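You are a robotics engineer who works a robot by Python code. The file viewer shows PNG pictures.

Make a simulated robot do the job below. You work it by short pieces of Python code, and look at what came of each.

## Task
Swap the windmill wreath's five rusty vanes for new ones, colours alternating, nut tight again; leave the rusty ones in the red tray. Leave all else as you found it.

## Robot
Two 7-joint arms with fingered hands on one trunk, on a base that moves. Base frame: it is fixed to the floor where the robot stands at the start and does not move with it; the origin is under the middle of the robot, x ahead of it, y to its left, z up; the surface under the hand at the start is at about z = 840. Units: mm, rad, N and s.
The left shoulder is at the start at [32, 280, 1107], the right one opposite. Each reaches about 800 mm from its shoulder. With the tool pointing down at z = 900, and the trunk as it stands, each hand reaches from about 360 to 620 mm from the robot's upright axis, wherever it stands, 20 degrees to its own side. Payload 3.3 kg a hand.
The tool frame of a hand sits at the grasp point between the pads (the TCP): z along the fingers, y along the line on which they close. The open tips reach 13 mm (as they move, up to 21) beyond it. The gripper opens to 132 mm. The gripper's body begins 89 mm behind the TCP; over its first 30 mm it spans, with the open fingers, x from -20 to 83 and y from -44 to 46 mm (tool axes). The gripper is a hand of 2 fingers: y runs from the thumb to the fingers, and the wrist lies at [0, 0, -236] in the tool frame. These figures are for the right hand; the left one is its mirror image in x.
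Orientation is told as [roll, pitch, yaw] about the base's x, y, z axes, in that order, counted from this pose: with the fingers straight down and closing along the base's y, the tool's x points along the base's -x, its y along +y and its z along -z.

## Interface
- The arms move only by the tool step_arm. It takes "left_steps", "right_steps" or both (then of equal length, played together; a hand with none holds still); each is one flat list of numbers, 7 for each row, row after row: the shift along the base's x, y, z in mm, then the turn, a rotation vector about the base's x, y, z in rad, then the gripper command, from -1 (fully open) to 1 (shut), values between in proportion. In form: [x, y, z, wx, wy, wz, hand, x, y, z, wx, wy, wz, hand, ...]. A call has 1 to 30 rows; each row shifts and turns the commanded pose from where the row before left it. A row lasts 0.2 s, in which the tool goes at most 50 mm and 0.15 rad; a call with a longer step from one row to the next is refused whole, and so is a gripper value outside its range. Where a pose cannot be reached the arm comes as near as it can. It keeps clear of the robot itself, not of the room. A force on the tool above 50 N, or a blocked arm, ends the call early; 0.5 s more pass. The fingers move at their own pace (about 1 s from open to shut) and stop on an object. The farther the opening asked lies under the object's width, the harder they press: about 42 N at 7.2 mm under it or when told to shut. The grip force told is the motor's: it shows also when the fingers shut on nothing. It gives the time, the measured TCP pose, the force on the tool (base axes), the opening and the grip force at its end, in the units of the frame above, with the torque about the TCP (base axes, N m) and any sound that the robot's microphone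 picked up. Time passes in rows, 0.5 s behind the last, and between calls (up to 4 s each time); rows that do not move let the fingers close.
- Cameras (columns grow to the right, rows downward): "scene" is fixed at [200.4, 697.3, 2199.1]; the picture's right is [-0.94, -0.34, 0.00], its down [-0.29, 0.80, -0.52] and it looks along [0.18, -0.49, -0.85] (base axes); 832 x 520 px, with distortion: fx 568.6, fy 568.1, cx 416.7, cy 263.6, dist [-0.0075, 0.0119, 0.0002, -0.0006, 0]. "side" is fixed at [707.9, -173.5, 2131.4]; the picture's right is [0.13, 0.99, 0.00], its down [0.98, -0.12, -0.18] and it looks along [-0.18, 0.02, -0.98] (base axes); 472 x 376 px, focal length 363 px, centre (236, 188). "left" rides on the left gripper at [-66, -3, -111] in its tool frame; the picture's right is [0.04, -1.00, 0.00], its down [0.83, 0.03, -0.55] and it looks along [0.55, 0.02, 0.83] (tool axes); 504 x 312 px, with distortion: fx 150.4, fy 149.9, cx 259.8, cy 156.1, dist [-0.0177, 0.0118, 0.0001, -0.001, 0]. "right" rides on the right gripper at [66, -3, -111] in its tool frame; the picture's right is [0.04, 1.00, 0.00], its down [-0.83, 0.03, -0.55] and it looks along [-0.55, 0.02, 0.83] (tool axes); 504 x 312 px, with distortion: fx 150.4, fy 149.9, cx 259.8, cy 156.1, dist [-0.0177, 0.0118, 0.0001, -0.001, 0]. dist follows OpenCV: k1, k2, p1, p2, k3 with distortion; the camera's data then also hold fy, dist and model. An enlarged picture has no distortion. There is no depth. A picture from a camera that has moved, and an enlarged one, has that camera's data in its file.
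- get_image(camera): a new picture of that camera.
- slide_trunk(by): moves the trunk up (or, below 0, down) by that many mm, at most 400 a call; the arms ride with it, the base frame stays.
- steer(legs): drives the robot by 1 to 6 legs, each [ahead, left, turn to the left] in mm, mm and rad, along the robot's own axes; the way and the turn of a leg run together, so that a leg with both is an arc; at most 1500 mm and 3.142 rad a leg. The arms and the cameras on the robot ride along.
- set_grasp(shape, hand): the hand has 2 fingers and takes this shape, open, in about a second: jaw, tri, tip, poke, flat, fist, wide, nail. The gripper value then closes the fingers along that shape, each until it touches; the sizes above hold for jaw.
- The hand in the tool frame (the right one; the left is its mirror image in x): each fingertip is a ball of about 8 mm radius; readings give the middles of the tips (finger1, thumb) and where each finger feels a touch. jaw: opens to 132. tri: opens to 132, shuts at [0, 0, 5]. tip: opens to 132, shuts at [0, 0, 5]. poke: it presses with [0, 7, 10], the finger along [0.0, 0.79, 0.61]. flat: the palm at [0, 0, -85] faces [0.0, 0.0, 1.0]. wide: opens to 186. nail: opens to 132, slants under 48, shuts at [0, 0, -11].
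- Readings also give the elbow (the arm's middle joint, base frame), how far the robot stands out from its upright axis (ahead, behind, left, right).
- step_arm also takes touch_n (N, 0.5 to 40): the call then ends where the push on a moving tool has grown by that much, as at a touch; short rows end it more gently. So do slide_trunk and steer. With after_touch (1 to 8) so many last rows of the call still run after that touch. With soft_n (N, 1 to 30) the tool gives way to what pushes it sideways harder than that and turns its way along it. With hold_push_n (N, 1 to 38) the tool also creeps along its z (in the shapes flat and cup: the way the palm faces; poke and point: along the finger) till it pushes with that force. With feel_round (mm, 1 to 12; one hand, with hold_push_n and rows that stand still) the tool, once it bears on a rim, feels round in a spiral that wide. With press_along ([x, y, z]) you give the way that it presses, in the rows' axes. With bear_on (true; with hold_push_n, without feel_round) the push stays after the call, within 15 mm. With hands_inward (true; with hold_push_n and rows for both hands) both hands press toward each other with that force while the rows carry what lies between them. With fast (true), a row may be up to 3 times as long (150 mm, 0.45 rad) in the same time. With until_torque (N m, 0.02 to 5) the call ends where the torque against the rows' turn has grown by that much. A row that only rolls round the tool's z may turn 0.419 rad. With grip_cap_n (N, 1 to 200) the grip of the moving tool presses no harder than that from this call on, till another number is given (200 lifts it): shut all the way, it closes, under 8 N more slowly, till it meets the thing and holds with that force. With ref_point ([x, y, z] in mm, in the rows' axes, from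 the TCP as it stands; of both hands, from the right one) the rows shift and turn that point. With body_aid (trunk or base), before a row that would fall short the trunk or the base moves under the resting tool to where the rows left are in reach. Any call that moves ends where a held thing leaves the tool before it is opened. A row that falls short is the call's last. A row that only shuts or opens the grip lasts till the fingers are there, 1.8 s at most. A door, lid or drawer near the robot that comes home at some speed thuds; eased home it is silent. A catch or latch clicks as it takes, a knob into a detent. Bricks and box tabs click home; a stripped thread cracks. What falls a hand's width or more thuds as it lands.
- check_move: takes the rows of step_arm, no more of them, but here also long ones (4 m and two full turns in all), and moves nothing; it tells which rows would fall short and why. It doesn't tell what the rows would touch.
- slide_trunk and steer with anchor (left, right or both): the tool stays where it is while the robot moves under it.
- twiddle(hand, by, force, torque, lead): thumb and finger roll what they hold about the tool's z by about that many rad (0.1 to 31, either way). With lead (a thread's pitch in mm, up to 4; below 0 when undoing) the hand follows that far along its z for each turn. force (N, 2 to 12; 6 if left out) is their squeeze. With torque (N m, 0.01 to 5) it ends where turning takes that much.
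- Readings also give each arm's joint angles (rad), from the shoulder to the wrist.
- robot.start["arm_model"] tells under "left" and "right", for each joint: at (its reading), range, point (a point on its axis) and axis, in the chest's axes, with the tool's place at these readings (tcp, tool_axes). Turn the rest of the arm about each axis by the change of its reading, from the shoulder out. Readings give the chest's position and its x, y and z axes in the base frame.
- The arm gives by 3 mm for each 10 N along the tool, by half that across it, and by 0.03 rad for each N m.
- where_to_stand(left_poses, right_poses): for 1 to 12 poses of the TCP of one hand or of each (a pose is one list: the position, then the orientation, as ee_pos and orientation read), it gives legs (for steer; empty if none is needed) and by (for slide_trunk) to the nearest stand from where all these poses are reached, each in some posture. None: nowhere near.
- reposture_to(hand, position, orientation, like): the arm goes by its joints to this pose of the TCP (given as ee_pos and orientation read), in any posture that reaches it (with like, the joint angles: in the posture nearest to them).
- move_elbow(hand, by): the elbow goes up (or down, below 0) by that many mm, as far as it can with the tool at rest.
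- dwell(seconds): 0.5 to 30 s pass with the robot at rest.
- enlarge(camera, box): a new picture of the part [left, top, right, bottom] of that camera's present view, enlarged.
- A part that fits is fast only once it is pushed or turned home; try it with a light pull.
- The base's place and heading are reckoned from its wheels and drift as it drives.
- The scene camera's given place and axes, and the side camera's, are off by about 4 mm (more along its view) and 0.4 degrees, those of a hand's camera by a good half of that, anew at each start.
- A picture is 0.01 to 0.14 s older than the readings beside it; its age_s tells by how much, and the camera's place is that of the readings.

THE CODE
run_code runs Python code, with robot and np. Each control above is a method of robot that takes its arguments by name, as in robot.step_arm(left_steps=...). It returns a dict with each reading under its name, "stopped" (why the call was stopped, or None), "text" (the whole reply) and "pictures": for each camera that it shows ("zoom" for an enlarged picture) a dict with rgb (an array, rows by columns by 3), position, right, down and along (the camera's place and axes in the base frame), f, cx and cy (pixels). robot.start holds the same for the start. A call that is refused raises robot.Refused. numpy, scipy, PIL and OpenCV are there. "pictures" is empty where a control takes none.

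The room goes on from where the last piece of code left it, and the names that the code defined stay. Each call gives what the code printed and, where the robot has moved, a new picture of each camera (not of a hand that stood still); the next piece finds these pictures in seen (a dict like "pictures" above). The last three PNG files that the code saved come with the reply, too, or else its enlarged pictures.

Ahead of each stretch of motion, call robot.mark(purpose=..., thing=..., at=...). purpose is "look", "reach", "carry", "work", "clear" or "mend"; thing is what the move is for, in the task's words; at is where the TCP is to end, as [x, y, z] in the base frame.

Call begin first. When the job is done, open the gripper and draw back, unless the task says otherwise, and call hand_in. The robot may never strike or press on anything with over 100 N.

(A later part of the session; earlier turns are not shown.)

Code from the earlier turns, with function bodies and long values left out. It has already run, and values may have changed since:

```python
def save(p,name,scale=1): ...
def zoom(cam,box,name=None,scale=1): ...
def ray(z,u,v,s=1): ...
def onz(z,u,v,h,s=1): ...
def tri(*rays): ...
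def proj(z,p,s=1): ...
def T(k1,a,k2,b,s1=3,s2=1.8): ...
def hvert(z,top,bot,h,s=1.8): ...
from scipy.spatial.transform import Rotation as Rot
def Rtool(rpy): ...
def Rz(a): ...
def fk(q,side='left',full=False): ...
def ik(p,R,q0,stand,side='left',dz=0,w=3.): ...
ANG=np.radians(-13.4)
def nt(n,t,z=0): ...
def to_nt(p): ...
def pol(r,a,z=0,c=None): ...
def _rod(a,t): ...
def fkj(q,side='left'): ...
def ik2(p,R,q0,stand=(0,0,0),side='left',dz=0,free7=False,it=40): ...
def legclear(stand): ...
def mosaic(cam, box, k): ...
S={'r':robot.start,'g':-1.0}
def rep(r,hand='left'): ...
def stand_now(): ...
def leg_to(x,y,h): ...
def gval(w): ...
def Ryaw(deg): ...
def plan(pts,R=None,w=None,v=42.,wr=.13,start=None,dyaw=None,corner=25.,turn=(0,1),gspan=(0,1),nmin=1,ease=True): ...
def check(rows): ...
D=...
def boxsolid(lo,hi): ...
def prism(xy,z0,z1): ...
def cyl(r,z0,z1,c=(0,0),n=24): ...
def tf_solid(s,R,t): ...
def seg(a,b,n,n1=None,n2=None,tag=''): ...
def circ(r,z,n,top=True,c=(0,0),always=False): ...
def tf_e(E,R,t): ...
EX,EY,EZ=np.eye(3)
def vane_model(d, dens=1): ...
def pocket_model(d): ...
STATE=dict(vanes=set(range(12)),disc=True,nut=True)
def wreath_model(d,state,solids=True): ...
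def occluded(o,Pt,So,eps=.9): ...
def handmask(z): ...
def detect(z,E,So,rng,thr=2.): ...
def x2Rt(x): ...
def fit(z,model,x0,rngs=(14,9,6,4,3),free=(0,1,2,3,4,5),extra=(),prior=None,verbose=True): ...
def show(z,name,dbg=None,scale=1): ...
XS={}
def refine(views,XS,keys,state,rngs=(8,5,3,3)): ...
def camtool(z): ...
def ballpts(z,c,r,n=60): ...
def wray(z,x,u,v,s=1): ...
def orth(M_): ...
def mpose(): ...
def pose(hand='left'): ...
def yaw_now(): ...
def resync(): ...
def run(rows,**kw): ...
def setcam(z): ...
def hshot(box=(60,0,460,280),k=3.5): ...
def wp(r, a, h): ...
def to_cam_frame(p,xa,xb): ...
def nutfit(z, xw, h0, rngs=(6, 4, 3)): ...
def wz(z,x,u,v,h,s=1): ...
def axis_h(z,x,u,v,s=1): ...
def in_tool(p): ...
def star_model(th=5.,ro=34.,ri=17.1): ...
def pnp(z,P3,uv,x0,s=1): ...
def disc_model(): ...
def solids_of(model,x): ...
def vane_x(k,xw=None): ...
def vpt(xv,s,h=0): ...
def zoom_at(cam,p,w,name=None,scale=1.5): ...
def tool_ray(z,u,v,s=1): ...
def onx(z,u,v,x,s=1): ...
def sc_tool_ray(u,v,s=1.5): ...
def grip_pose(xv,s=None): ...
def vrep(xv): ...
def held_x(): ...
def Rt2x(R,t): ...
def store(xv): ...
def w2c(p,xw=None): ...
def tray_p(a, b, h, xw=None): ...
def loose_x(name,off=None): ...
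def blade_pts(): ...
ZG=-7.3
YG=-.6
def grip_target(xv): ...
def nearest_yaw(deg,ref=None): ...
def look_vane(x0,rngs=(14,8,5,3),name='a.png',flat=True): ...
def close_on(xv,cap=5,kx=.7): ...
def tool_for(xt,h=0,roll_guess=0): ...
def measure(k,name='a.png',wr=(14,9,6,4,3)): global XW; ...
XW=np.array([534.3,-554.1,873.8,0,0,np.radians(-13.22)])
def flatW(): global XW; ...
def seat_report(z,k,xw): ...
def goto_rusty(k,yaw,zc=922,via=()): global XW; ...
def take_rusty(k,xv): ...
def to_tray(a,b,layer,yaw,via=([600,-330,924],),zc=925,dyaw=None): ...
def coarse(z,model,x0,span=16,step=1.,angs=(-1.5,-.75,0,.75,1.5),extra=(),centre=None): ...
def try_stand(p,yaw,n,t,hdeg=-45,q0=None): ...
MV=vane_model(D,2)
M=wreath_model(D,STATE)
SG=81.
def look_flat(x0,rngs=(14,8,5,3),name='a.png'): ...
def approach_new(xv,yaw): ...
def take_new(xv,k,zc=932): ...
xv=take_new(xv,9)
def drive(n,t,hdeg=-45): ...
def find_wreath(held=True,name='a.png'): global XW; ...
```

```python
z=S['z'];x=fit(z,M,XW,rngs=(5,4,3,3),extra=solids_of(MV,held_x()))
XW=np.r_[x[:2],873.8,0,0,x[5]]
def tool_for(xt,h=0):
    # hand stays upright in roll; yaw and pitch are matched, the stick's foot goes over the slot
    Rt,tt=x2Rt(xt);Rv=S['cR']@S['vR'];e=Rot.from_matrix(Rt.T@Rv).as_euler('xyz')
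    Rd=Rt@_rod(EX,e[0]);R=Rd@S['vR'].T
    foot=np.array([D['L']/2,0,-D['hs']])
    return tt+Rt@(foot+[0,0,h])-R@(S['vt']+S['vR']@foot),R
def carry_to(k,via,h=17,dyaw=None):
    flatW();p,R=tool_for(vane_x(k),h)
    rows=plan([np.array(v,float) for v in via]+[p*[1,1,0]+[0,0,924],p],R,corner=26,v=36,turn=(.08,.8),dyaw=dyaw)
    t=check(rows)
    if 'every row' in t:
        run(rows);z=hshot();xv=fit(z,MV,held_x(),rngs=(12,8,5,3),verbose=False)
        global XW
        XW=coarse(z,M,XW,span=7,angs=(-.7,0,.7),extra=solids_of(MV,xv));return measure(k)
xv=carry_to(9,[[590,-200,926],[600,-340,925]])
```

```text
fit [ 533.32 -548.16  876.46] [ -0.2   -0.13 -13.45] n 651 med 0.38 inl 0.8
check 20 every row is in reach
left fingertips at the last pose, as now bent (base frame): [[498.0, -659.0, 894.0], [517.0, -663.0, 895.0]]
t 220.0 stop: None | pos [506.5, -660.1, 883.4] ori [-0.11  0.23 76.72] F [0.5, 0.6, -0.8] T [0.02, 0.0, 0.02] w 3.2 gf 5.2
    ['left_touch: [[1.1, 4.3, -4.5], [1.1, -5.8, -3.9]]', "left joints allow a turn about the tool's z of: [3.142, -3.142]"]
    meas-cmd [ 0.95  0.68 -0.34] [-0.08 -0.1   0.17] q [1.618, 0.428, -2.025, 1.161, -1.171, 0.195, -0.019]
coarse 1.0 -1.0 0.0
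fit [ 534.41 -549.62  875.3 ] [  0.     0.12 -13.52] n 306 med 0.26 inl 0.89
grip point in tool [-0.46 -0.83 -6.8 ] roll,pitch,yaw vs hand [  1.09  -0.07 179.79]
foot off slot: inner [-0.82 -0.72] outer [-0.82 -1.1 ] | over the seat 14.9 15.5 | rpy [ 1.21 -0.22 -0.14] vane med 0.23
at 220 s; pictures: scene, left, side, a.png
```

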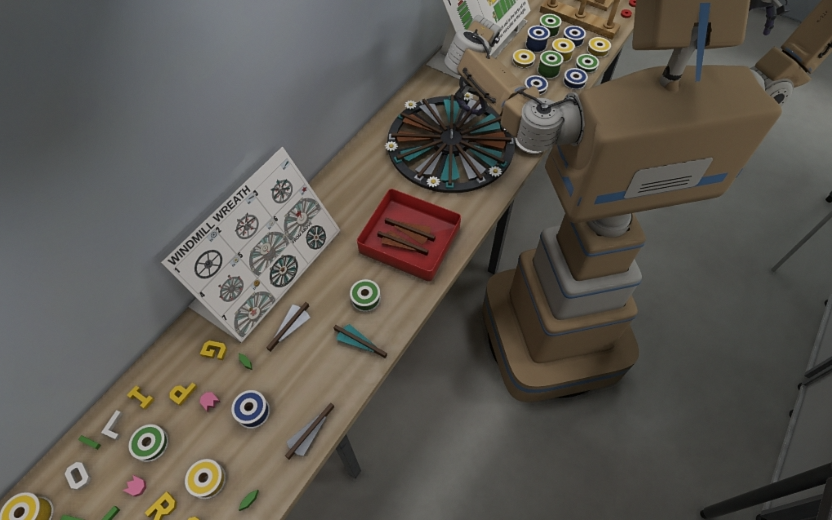

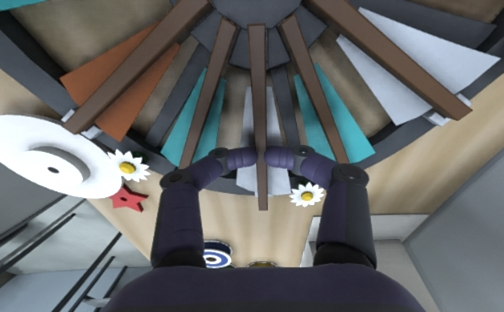

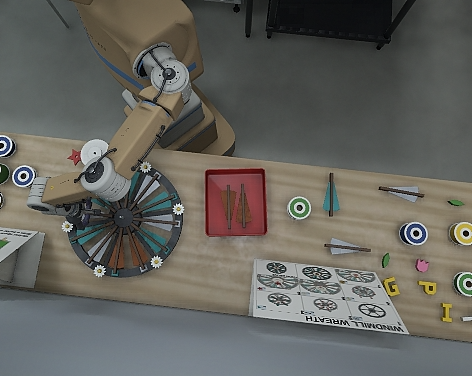

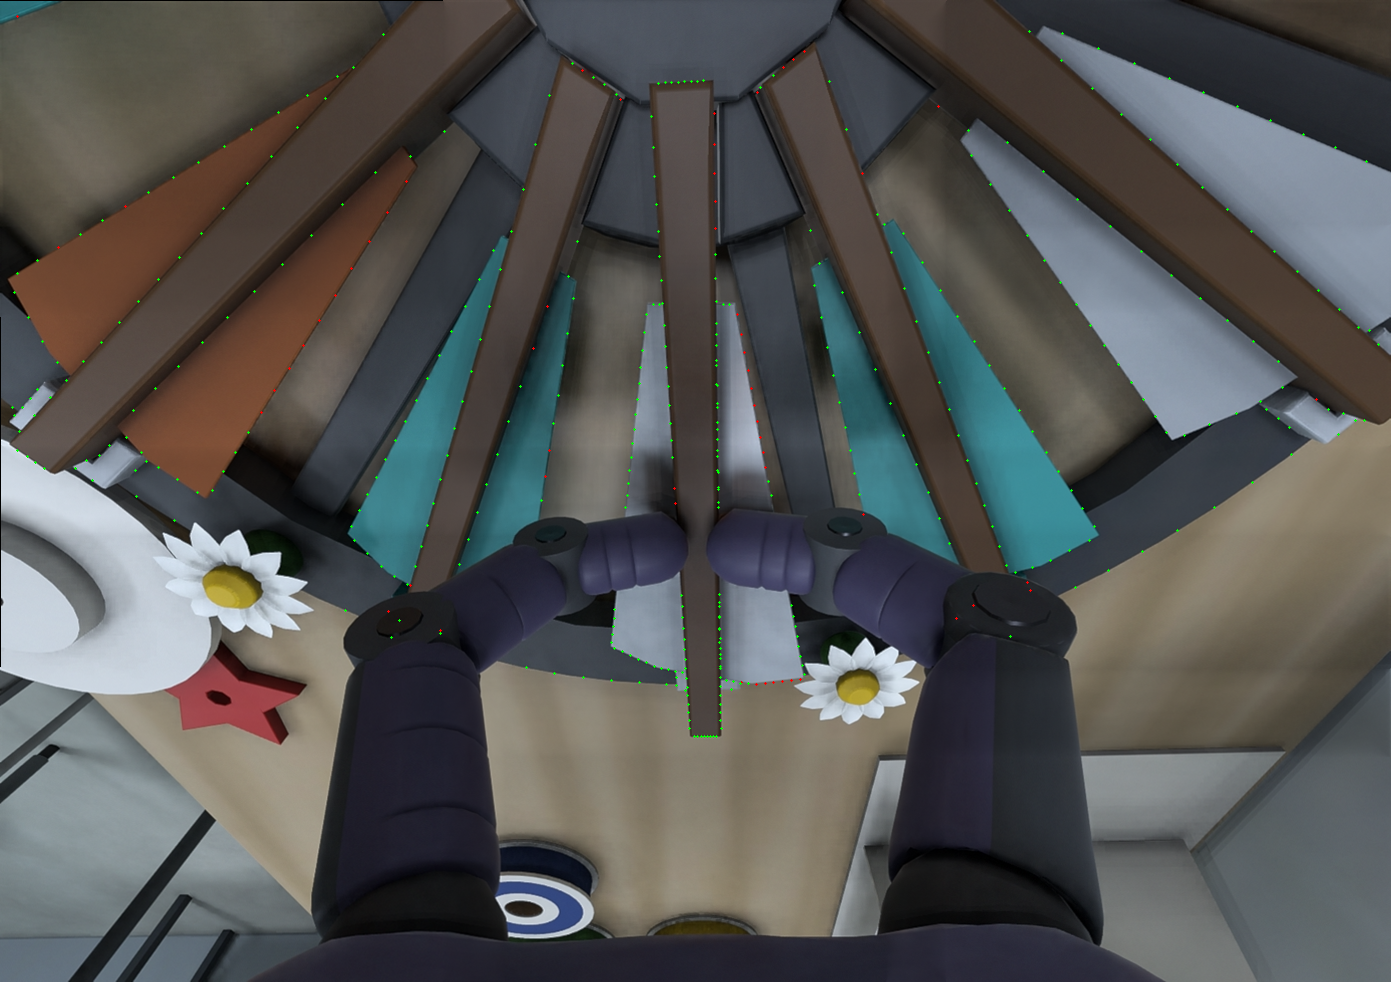

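```python
def foot_err(k):
    Rk,tk=x2Rt(vane_x(k));R,t=x2Rt(held_x())
    return Rk.T@(R@[0,0,-D['hs']]+t-tk)+[0,0,D['hs']],Rk.T@(R@[D['L'],0,-D['hs']]+t-tk)-[D['L'],0,-D['hs']]
def insert(k):
    for i in range(3):
        p,R=tool_for(vane_x(k),(10.6,9.6,9.2)[i]);run(plan([p],R,nmin=2 if i==0 else 1));measure(k,wr=(8,5,3))
        a,b=foot_err(k)
        if max(np.abs(a[:2]).max(),np.abs(b[:2]).max())<.5: break
    else: print('not lined up');return
    h=(a[2]+b[2])/2+1.5;c=x2Rt(vane_x(k))[0]@np.r_[-(a[:2]+b[:2])/2*.5,0]
    r=run([[c[0],c[1],-h/5,0,0,0,1]]+[[0,0,-h/5,0,0,0,1]]*4,touch_n=2);measure(k,wr=(8,5,3))
insert(9)
zoom_at('scene',S['cp']-[0,0,10],110,'b.png');
```

```text
t 220.6 stop: None | pos [506.5, -662.5, 878.9] ori [-0.11  0.23 76.72] F [0.1, 0.6, -0.4] T [-0.03, 0.01, -0.02] w 3.2 gf 5.3
    ['left_touch: [[1.1, 4.2, -3.6], [0.2, -7.1, -4.2]]', "left joints allow a turn about the tool's z of: [3.142, -3.142]"]
    meas-cmd [ 0.27 -0.68 -0.24] [-0.29 -0.05  0.03] q [1.607, 0.417, -2.03, 1.136, -1.162, 0.201, -0.03]
fit [ 533.46 -548.78  875.34] [  0.28   0.07 -13.43] n 287 med 0.23 inl 0.9
grip point in tool [-0.51 -0.84 -6.6 ] roll,pitch,yaw vs hand [  0.9   -0.2  179.77]
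foot off slot: inner [0.62 1.04] outer [0.61 0.75] | over the seat 10.3 11.4 | rpy [ 1.04 -0.41 -0.11] vane med 0.27
t 221.6 stop: None | pos [504.4, -662.3, 876.3] ori [-0.29 -0.69 76.6 ] F [0.5, -0.9, -0.5] T [-0.02, 0.0, -0.02] w 3.2 gf 4.5
    ['left_touch: [[0.6, 3.2, -4.1], [1.0, -5.9, -4.2]]', "left joints allow a turn about the tool's z of: [3.142, -3.142]"]
    meas-cmd [-1.09 -1.21 -1.53] [ 0.16 -0.33 -0.19] q [1.604, 0.401, -2.037, 1.121, -1.169, 0.204, -0.03]
fit [ 533.36 -548.6   875.17] [ -0.05   0.29 -13.29] n 287 med 0.26 inl 0.9
grip point in tool [-0.54 -0.83 -6.52] roll,pitch,yaw vs hand [  0.93  -0.3  179.81]
foot off slot: inner [0.1  0.02] outer [ 0.1  -0.25] | over the seat 9.3 8.6 | rpy [ 1.2   0.26 -0.1 ] vane med 0.32
t 223.4 stop: stopped in row 5 (left hand): the force on the tool changed by as much as was asked; the commanded pose now lies on the row's line, as far along as the tool got | pos [505.7, -661.4, 869.0] ori [-0.29 -0.69 76.6 ] F [0.4, -0.6, 2.0] T [0.01, 0.02, -0.02] w 3.3 gf 5.2
    ['left_touch: [[1.2, 3.8, -3.9], [-0.2, -5.5, -4.6]]', "left joints allow a turn about the tool's z of: [3.142, -3.316]", "stopped in row 5 (left hand): the force on the tool changed by as much as was asked; the commanded pose now lies on the row's line, as far along as the tool got"]
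fit [ 533.72 -549.86  875.29] [  0.12  -0.01 -13.48] n 269 med 0.27 inl 0.9
grip point in tool [-0.44 -0.88 -6.65] roll,pitch,yaw vs hand [  0.31  -0.07 179.71]
foot off slot: inner [-0.74  0.07] outer [-0.75 -0.49] | over the seat 1.3 -0.0 | rpy [ 0.61  0.5  -0.21] vane med 0.23
at 223 s; pictures: scene, left, side, a.png, b.png
```

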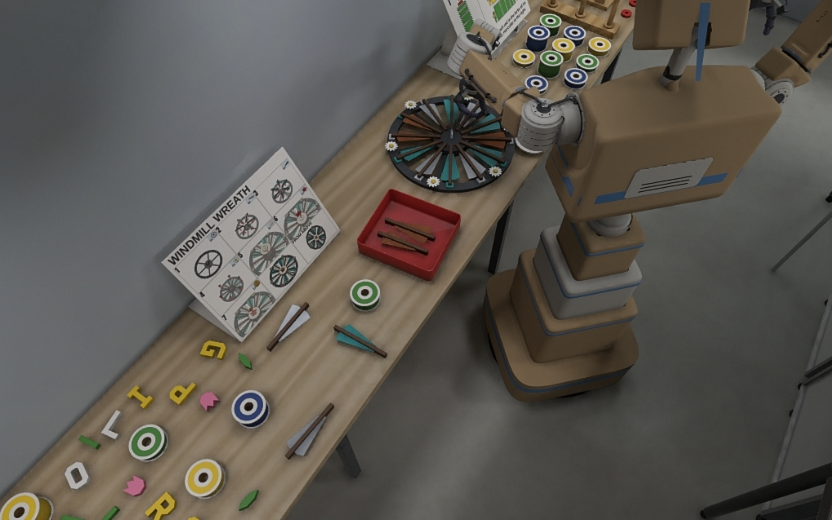

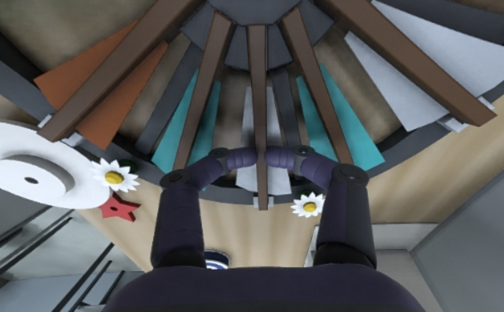

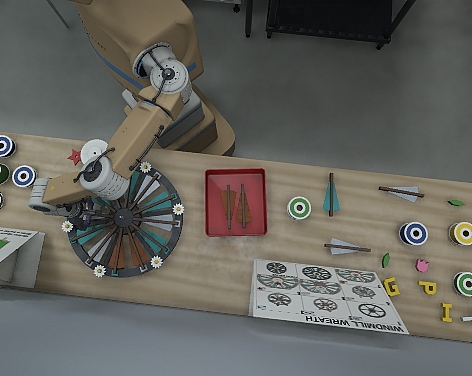

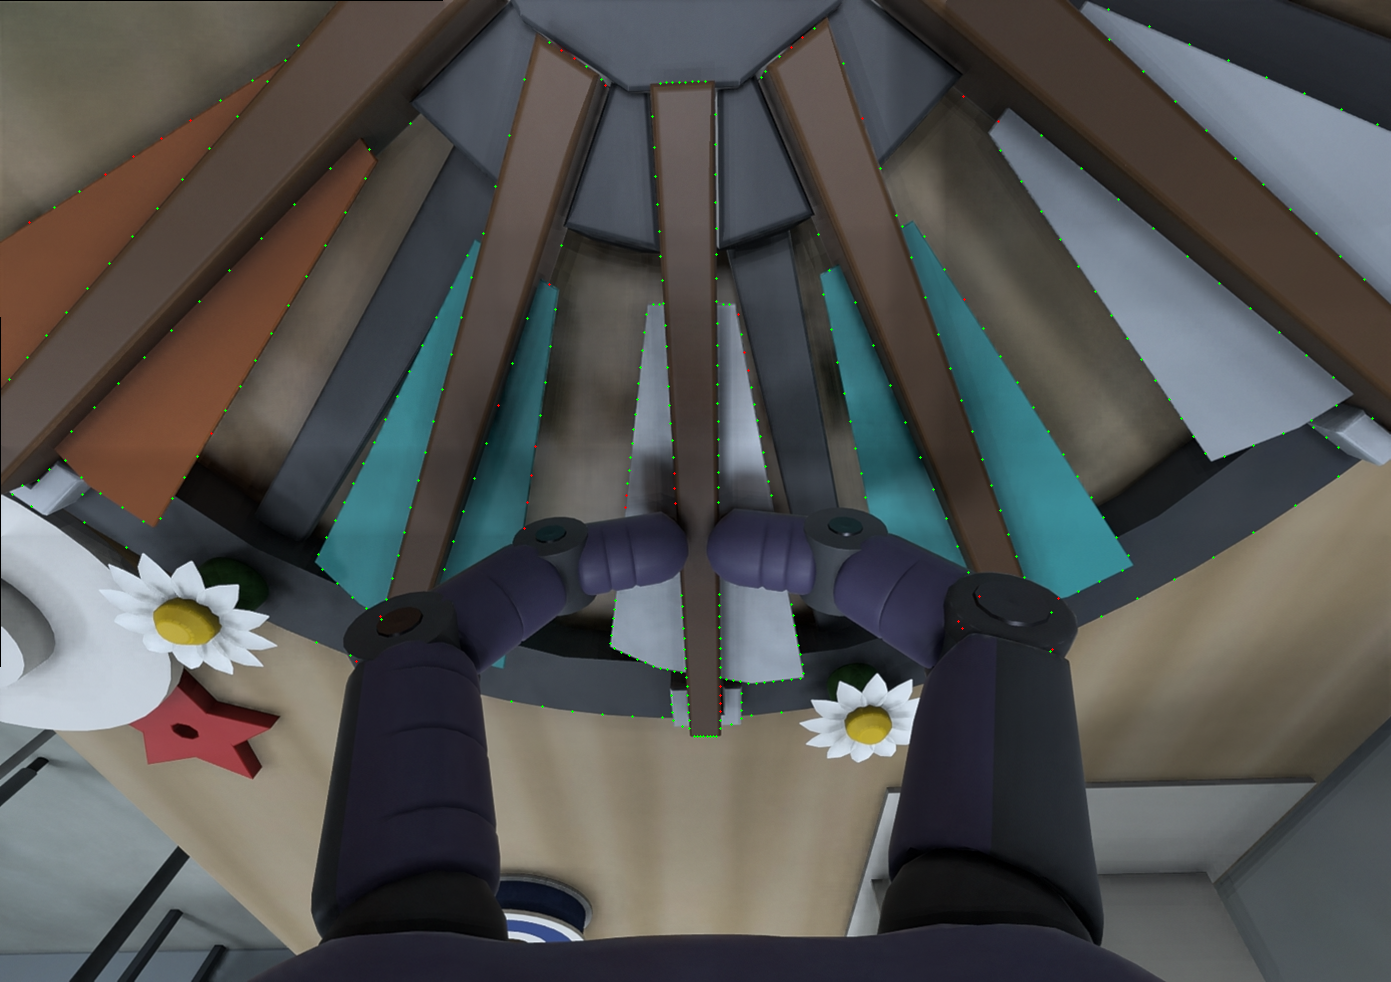

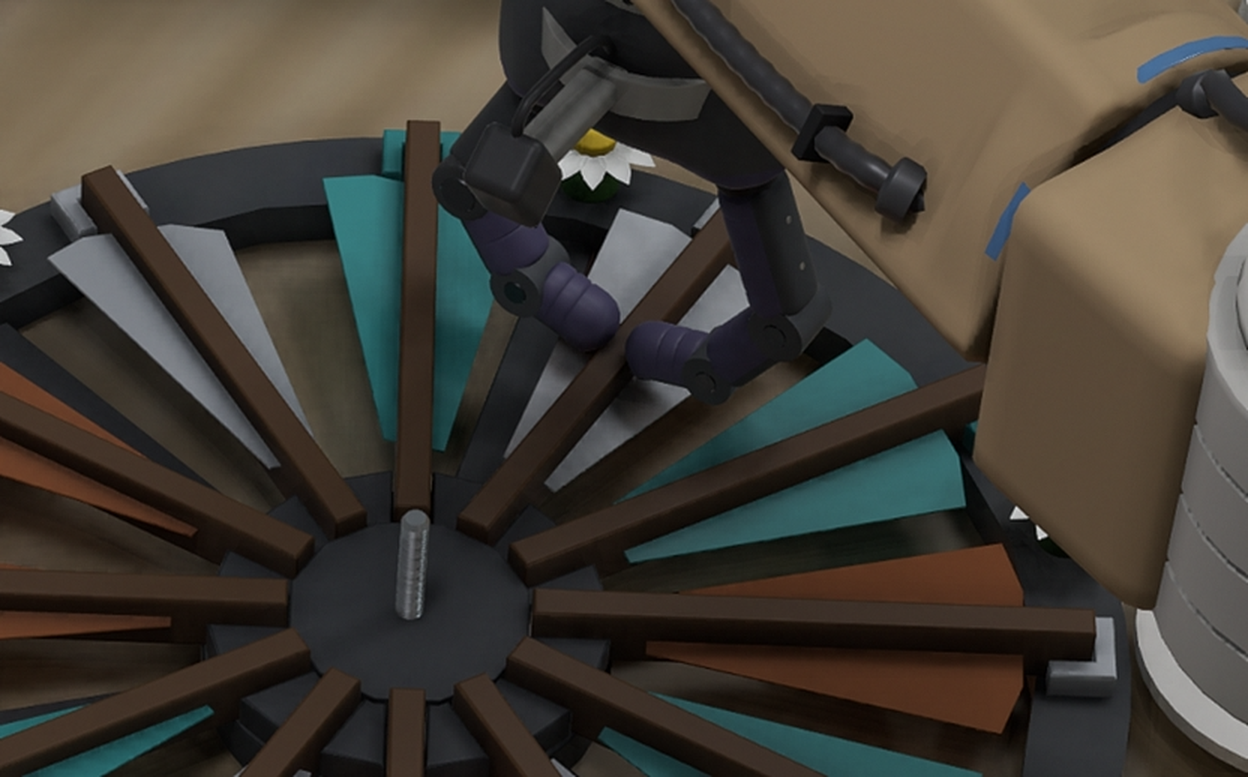

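```python
STATE['vanes']=set(range(12));M=wreath_model(D,STATE)
robot.mark(purpose='clear',thing='new silver vane',at=(S['cp']+[0,0,25]).tolist())
run([[0,0,0,0,0,0,gval(17)]])
xv=goto_rusty(7,16.7,zc=895)
seat_report(S['z'],9,XW)
zq=mosaic('scene',[378,85,528,200],6);xq=fit(zq,M,XS['scene'],rngs=(4,3));seat_report(zq,9,xq);save(zq,'b.png',1.4)
```

```text
t 224.4 stop: None | pos [505.7, -661.0, 868.6] ori [-0.29 -0.69 76.6 ] F [-0.6, -0.1, -0.5] T [0.03, 0.02, -0.02] w 15.6 gf 0.0
    ['left_mean force: [0.22, -0.38, 0.63]', "left joints allow a turn about the tool's z of: [3.142, -3.316]"]
    meas-cmd [ 0.   0.4 -0.4] [0. 0. 0.] q [1.585, 0.398, -2.04, 1.108, -1.154, 0.197, -0.035]
check 14 every row is in reach
left fingertips at the last pose, as now bent (base frame): [[419.0, -565.0, 880.0], [429.0, -598.0, 881.0]]
t 227.7 stop: None | pos [424.3, -582.1, 869.4] ori [ 0.11 -0.17 16.9 ] F [0.2, 0.2, -0.3] T [-0.05, -0.03, -0.04] w 16.0 gf 0.0
    ["left joints allow a turn about the tool's z of: [2.443, -3.665]"]
    meas-cmd [ 1.22 -0.04 -1.19] [ 0.16 -0.13  0.38] q [1.686, 0.574, -2.119, 1.822, -1.073, -0.035, -0.614]
fit [ 533.2  -549.19  874.11] [ -0.11   0.21 -13.86] n 368 med 0.42 inl 0.76
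fit [ 500.36 -558.72  874.89] [ -0.33  -0.08 196.13] n 175 med 0.34 inl 0.79
grip point in tool [ 0.27  0.94 -4.32] roll,pitch,yaw vs hand [  0.34  -0.01 179.61]
vane 9 inner [-0.59  0.23 -0.17] outer [-0.59 -0.46  0.26] rpy [-0.27 -0.16 -0.25] n 108 med 0.19
fit [ 530.91 -540.25  874.73] [  0.11   0.18 -13.17] n 1107 med 0.19 inl 0.92
vane 9 inner [-14.06  -6.69  14.42] outer [-14.06  -7.21  14.99] rpy [-1.87 -0.21 -0.19] n 145 med 0.3
at 228 s; pictures: scene, left, side, a.png, b.png
```

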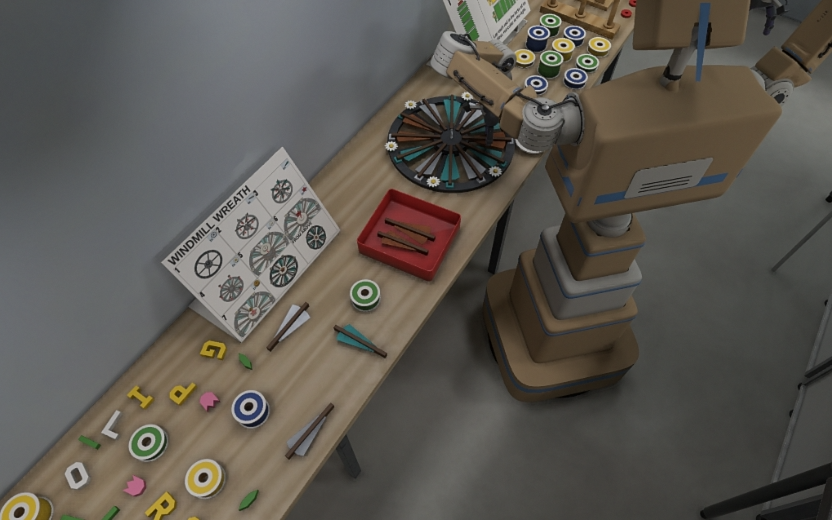

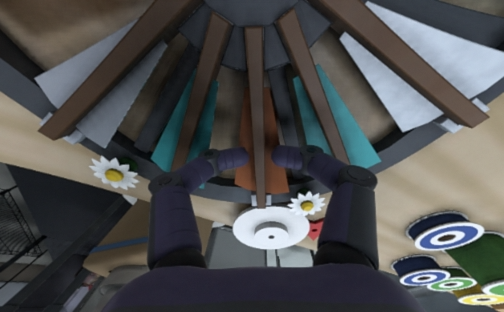

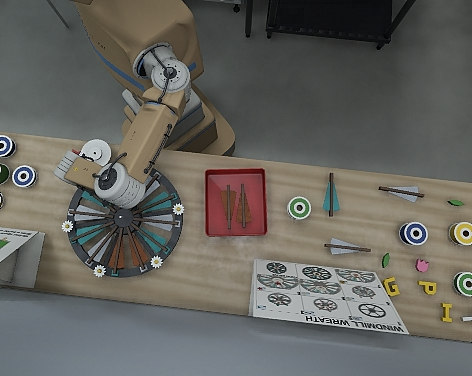

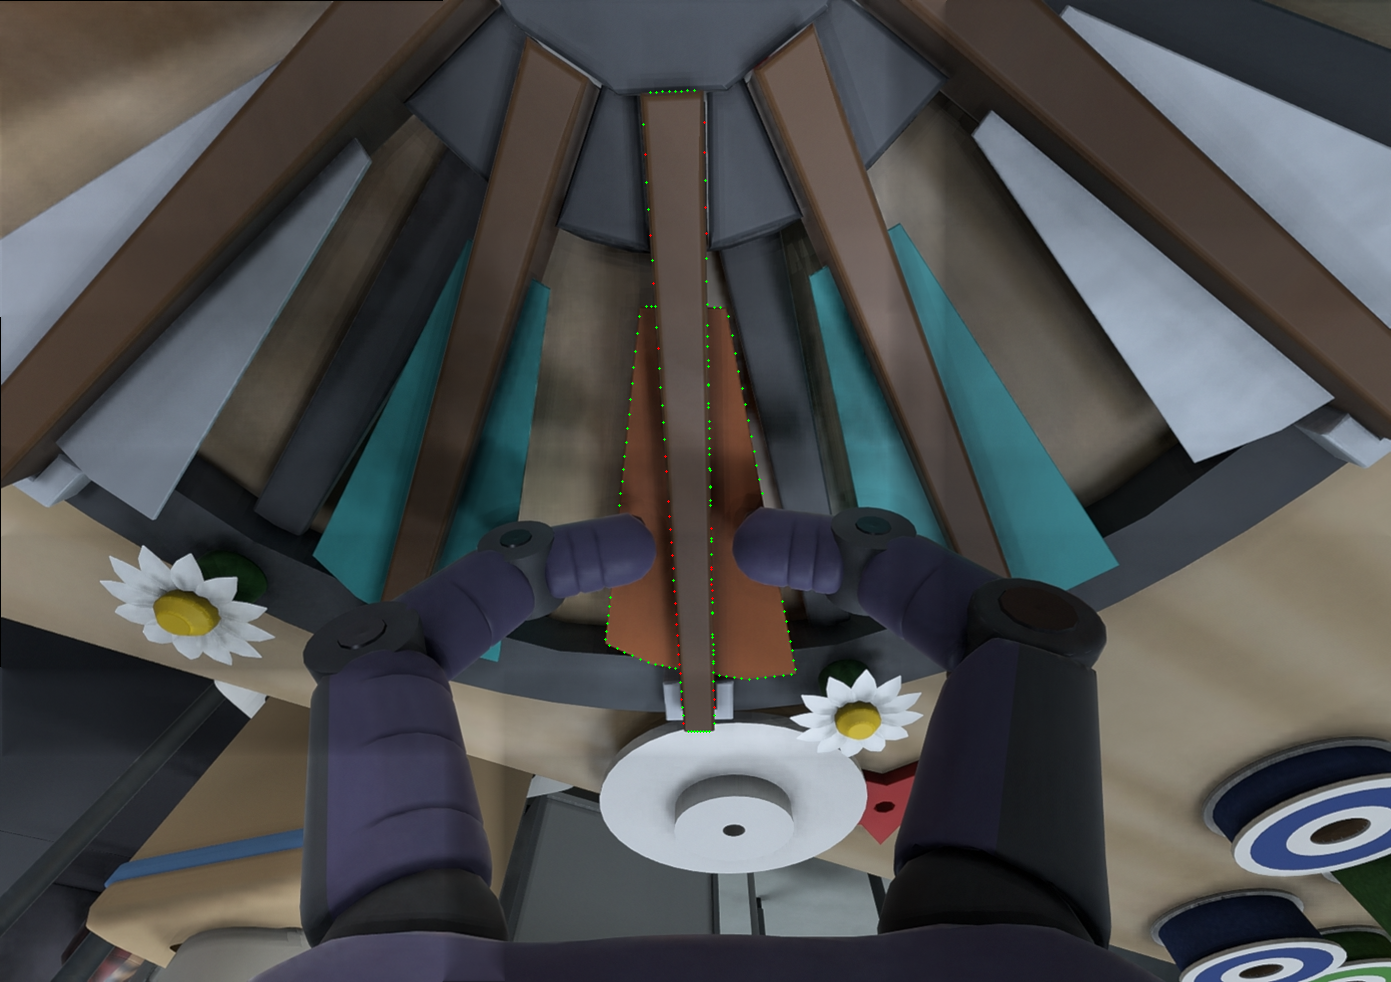

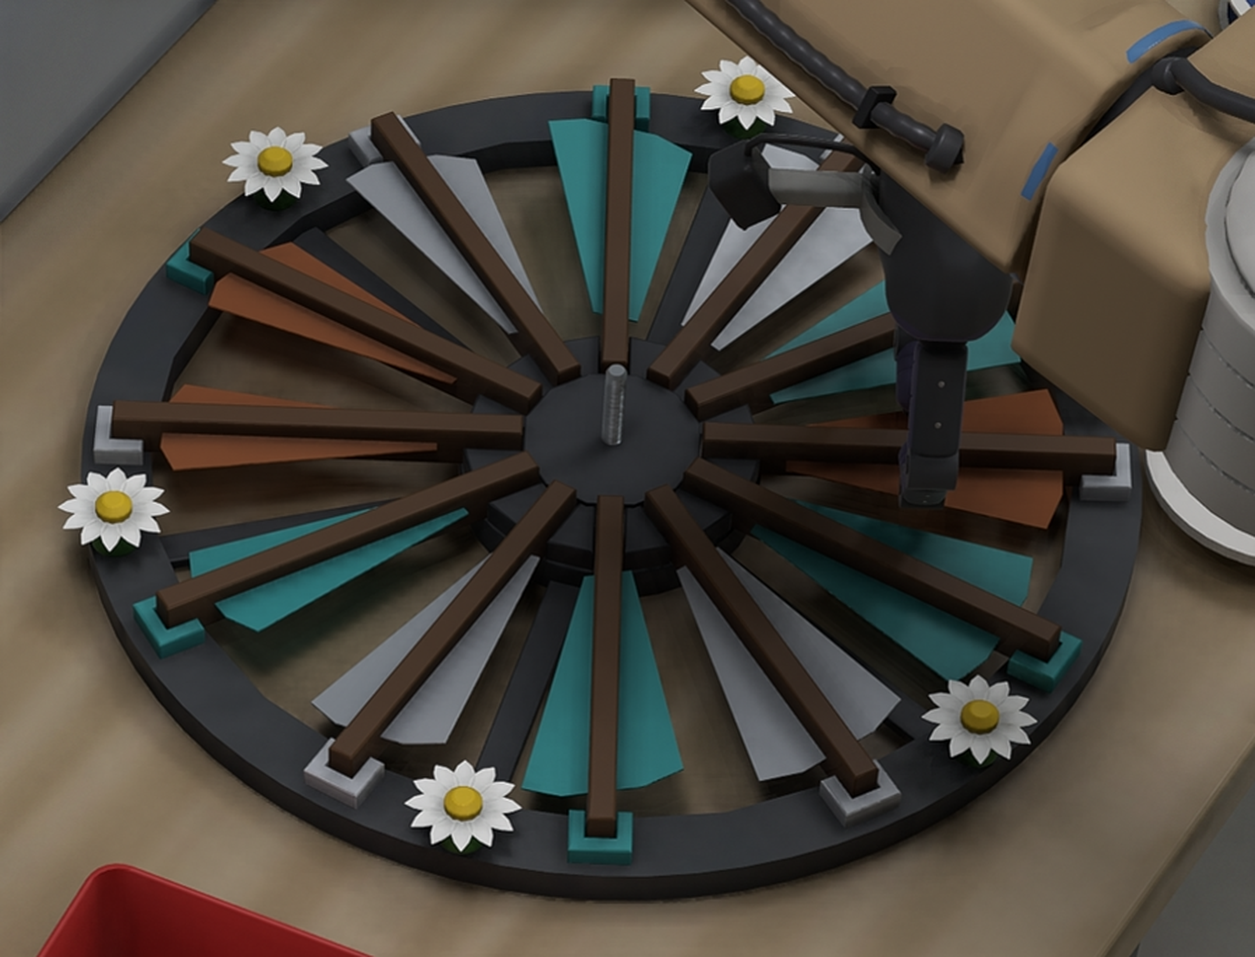

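```python
xv=take_rusty(7,xv); M=wreath_model(D,STATE); print(STATE, xv)
```

```text
t 228.9 stop: None | pos [424.3, -581.3, 867.9] ori [ 0.11 -0.11 16.9 ] F [1.1, 0.6, 1.0] T [0.0, 0.0, 0.02] w 3.9 gf 4.4
    ['left_touch: [[0.0, 3.8, -3.6], [0.2, -5.6, -4.0]]', "left joints allow a turn about the tool's z of: [2.443, -3.665]"]
    meas-cmd [ 1.84 -0.67  0.49] [ 0.14 -0.08  0.38] q [1.679, 0.576, -2.121, 1.826, -1.07, -0.044, -0.613]
fit [ 500.83 -558.77  873.96] [ -0.28   0.05 196.37] n 148 med 0.32 inl 0.77
grip point in tool [-0.36 -1.11 -6.72] roll,pitch,yaw vs hand [  0.26  -0.13 179.85]
t 229.9 stop: None | pos [422.5, -580.5, 888.3] ori [-0.06  0.06 17.07] F [0.3, 0.5, -1.0] T [-0.02, 0.03, 0.0] w 4.0 gf 5.8
    ['left_touch: [[0.6, 4.3, -4.2], [-0.2, -6.0, -4.7]]', "left joints allow a turn about the tool's z of: [2.443, -3.665]"]
    meas-cmd [0.04 0.13 0.89] [-0.07  0.04  0.55] q [1.728, 0.595, -2.1, 1.871, -1.108, -0.016, -0.588]
fit [ 500.69 -558.5   893.35] [  -0.12    0.31 -163.53] n 147 med 0.29 inl 0.84
grip point in tool [-0.3  -0.95 -6.4 ] roll,pitch,yaw vs hand [  0.03  -0.33 179.95]
{'vanes': {0, 1, 2, 3, 4, 5, 6, 8, 9, 10, 11}, 'disc': False, 'nut': False} [ 500.69 -558.5   893.35   -0.      0.01   -2.85]
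at 230 s; pictures: scene, left, side, a.png
```

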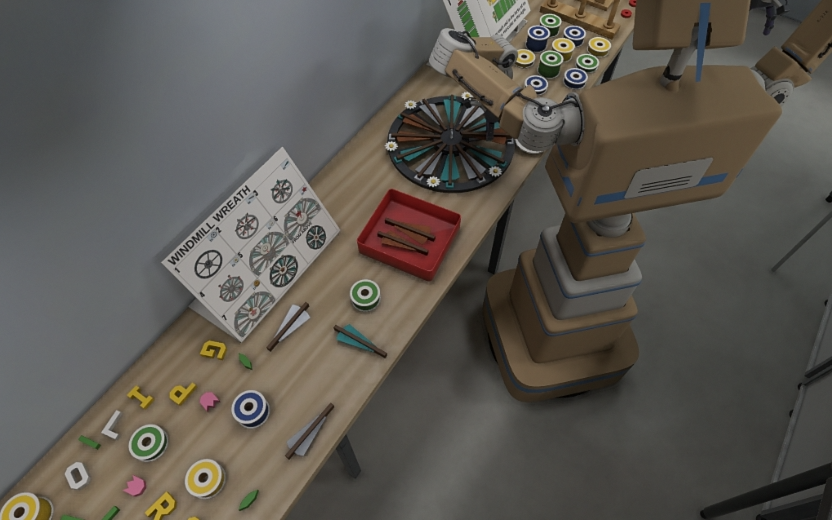

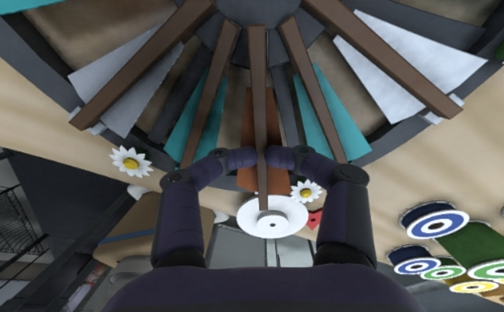

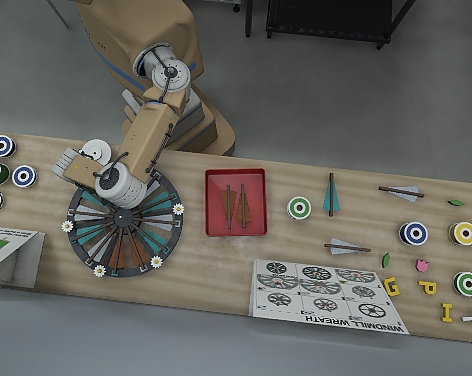

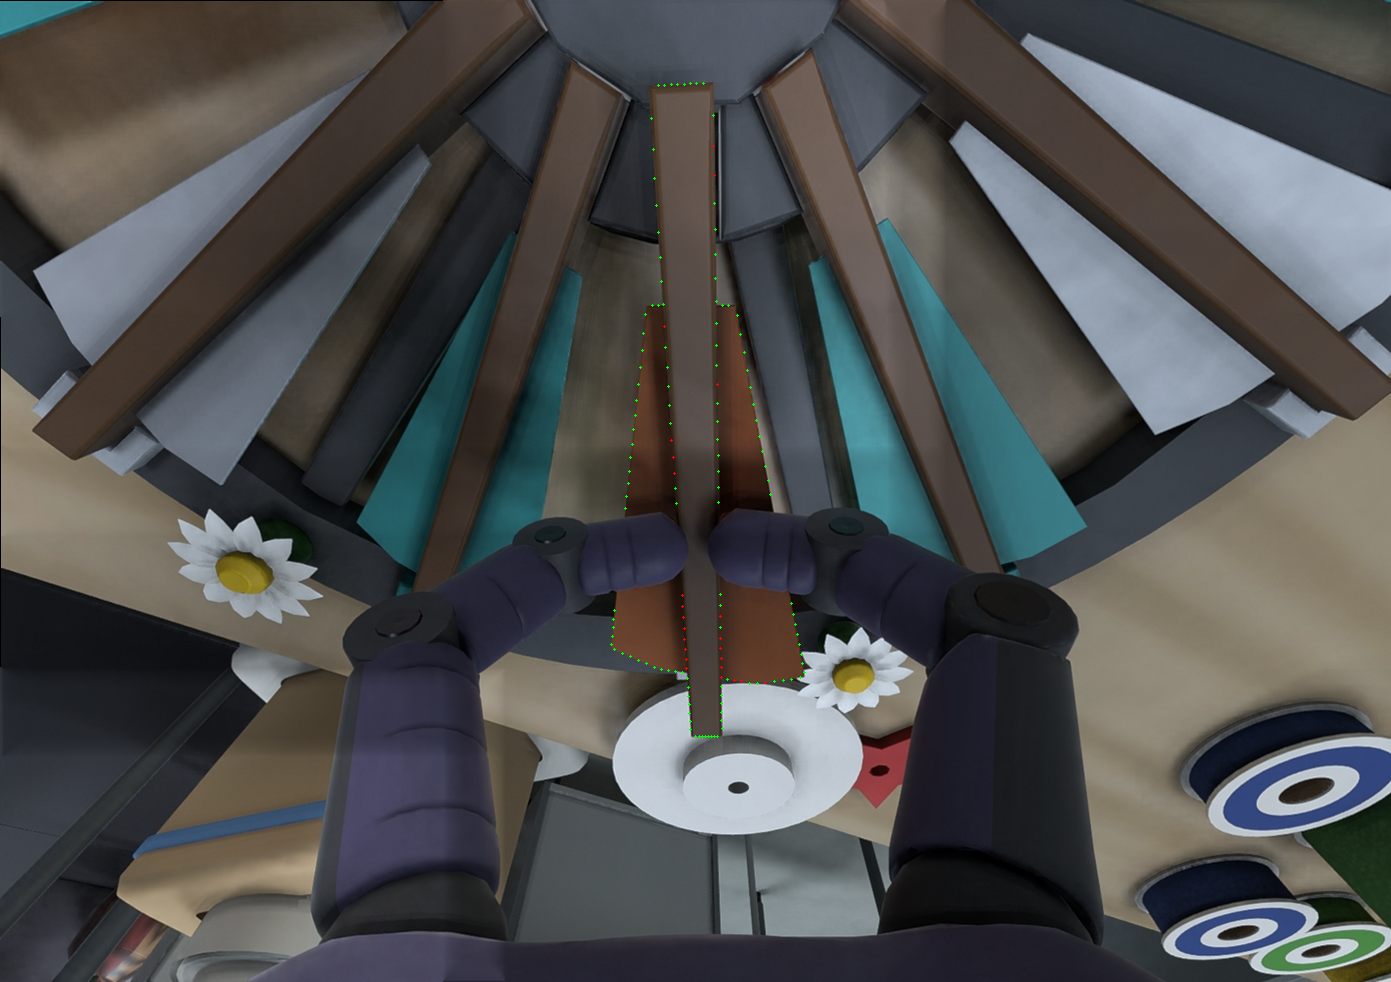

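```python
import inspect
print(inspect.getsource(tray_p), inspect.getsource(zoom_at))
z=zoom_at('side',tray_p(0,0,0),80,'a.png')
z=zoom_at('scene',tray_p(0,0,0),140,'b.png')
for a in (42,0,-42):
    p=tray_p(a,0,0);p[2]=856.3+17
    rows=plan([S['cp']*[1,1,0]+[0,0,925],[600,-330,924],p*[1,1,0]+[0,0,924],p+[0,0,4.5]],Ryaw(84.6),corner=28,turn=(.08,.75),v=38)
    print(a,p,len(rows));check(rows)
```

```text
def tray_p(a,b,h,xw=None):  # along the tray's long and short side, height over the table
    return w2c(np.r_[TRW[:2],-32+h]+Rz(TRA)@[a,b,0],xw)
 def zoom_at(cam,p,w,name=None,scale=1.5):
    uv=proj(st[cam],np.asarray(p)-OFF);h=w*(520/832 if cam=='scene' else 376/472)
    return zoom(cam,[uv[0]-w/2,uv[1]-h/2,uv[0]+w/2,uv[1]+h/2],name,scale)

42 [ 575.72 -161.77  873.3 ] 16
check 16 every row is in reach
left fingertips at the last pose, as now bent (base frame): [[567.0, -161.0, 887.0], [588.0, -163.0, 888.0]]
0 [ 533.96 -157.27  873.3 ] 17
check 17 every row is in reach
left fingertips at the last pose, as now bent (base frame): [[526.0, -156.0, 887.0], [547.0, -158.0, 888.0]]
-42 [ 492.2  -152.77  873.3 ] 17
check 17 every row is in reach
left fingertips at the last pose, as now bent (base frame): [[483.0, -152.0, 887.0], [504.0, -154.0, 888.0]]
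at 230 s; pictures: scene, side, a.png, b.png
```

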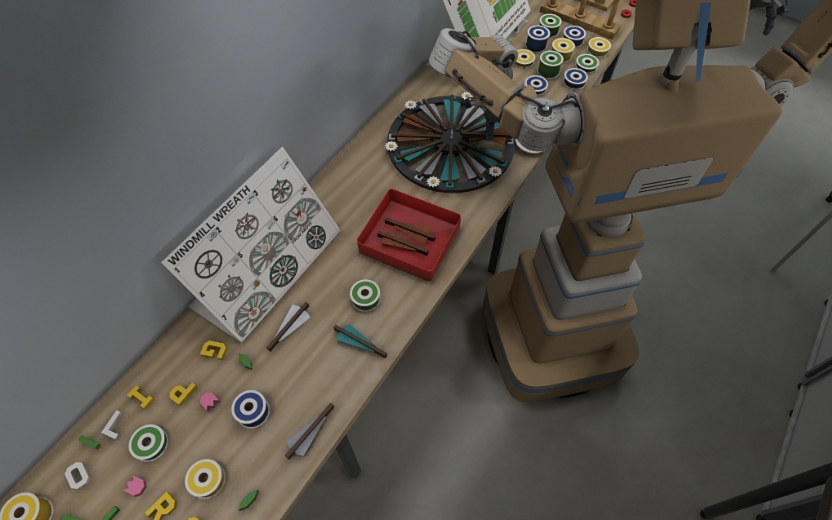

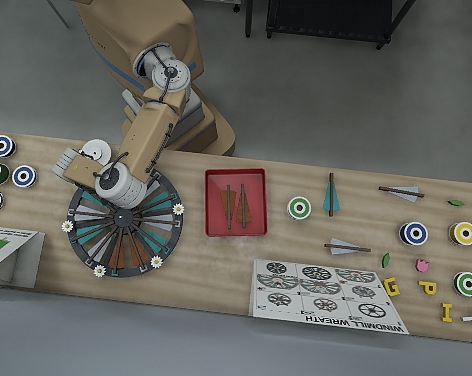

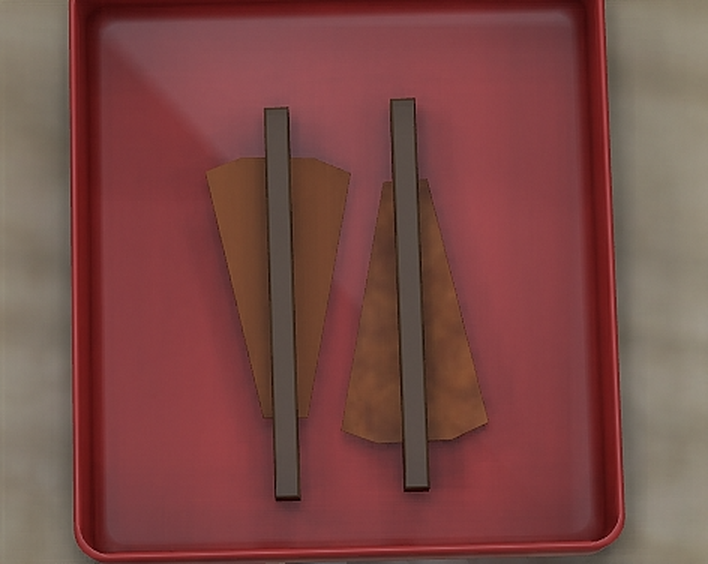

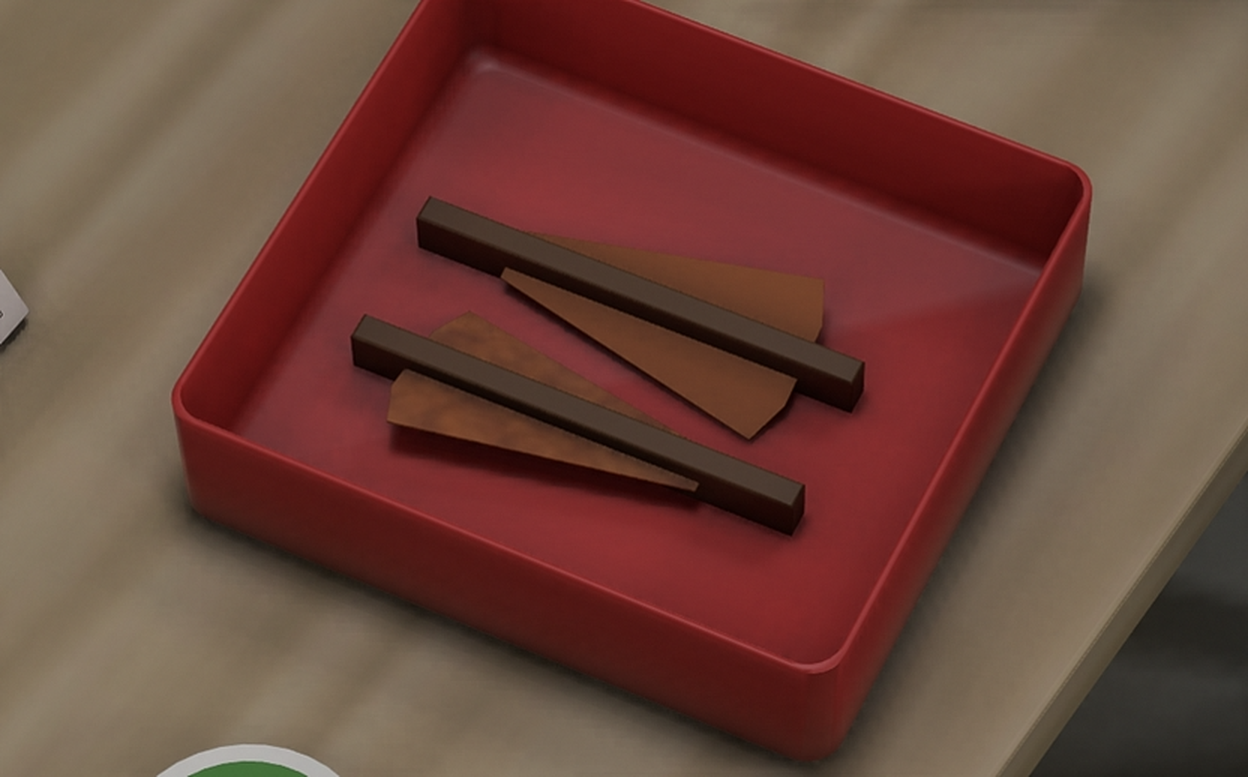

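```python
ok=to_tray(5,0,1,84.6)
```

```text
check 17 every row is in reach
left fingertips at the last pose, as now bent (base frame): [[531.0, -157.0, 887.0], [552.0, -159.0, 888.0]]
t 234.7 stop: None | pos [540.7, -158.9, 877.4] ori [ 0.06  0.06 84.91] F [-0.4, -0.6, -0.8] T [0.0, -0.02, -0.01] w 3.5 gf 4.5
    ['left_touch: [[-0.6, 4.4, -4.3], [-0.3, -5.7, -3.6]]', "left joints allow a turn about the tool's z of: [2.269, -3.84]"]
    meas-cmd [ 1.77 -1.09 -0.4 ] [-0.05  0.06  0.31] q [1.272, 2.107, -1.848, 2.005, -1.005, -0.073, -0.791]
t 235.9 stop: stopped in row 3 (left hand): the force on the tool changed by as much as was asked; the commanded pose now lies on the row's line, as far along as the tool got | pos [539.0, -157.2, 874.2] ori [ 0.06  0.06 84.91] F [0.1, 0.3, 0.1] T [0.01, 0.02, -0.01] w 4.0 gf 5.3
    ['left_touch: [[-0.2, 3.8, -4.1], [0.3, -5.9, -4.0]]', "left joints allow a turn about the tool's z of: [2.269, -3.84]", "stopped in row 3 (left hand): the force on the tool changed by as much as was asked; the commanded pose now lies on the row's line, as far along as the tool got"]
fit [547.1  -76.26 880.96] [ -0.07  -0.45 -95.07] n 165 med 0.41 inl 0.81
grip point in tool [-0.34 -0.9  -6.8 ] roll,pitch,yaw vs hand [   0.51    0.03 -179.99]
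at 236 s; pictures: scene, left, side, a.png
```

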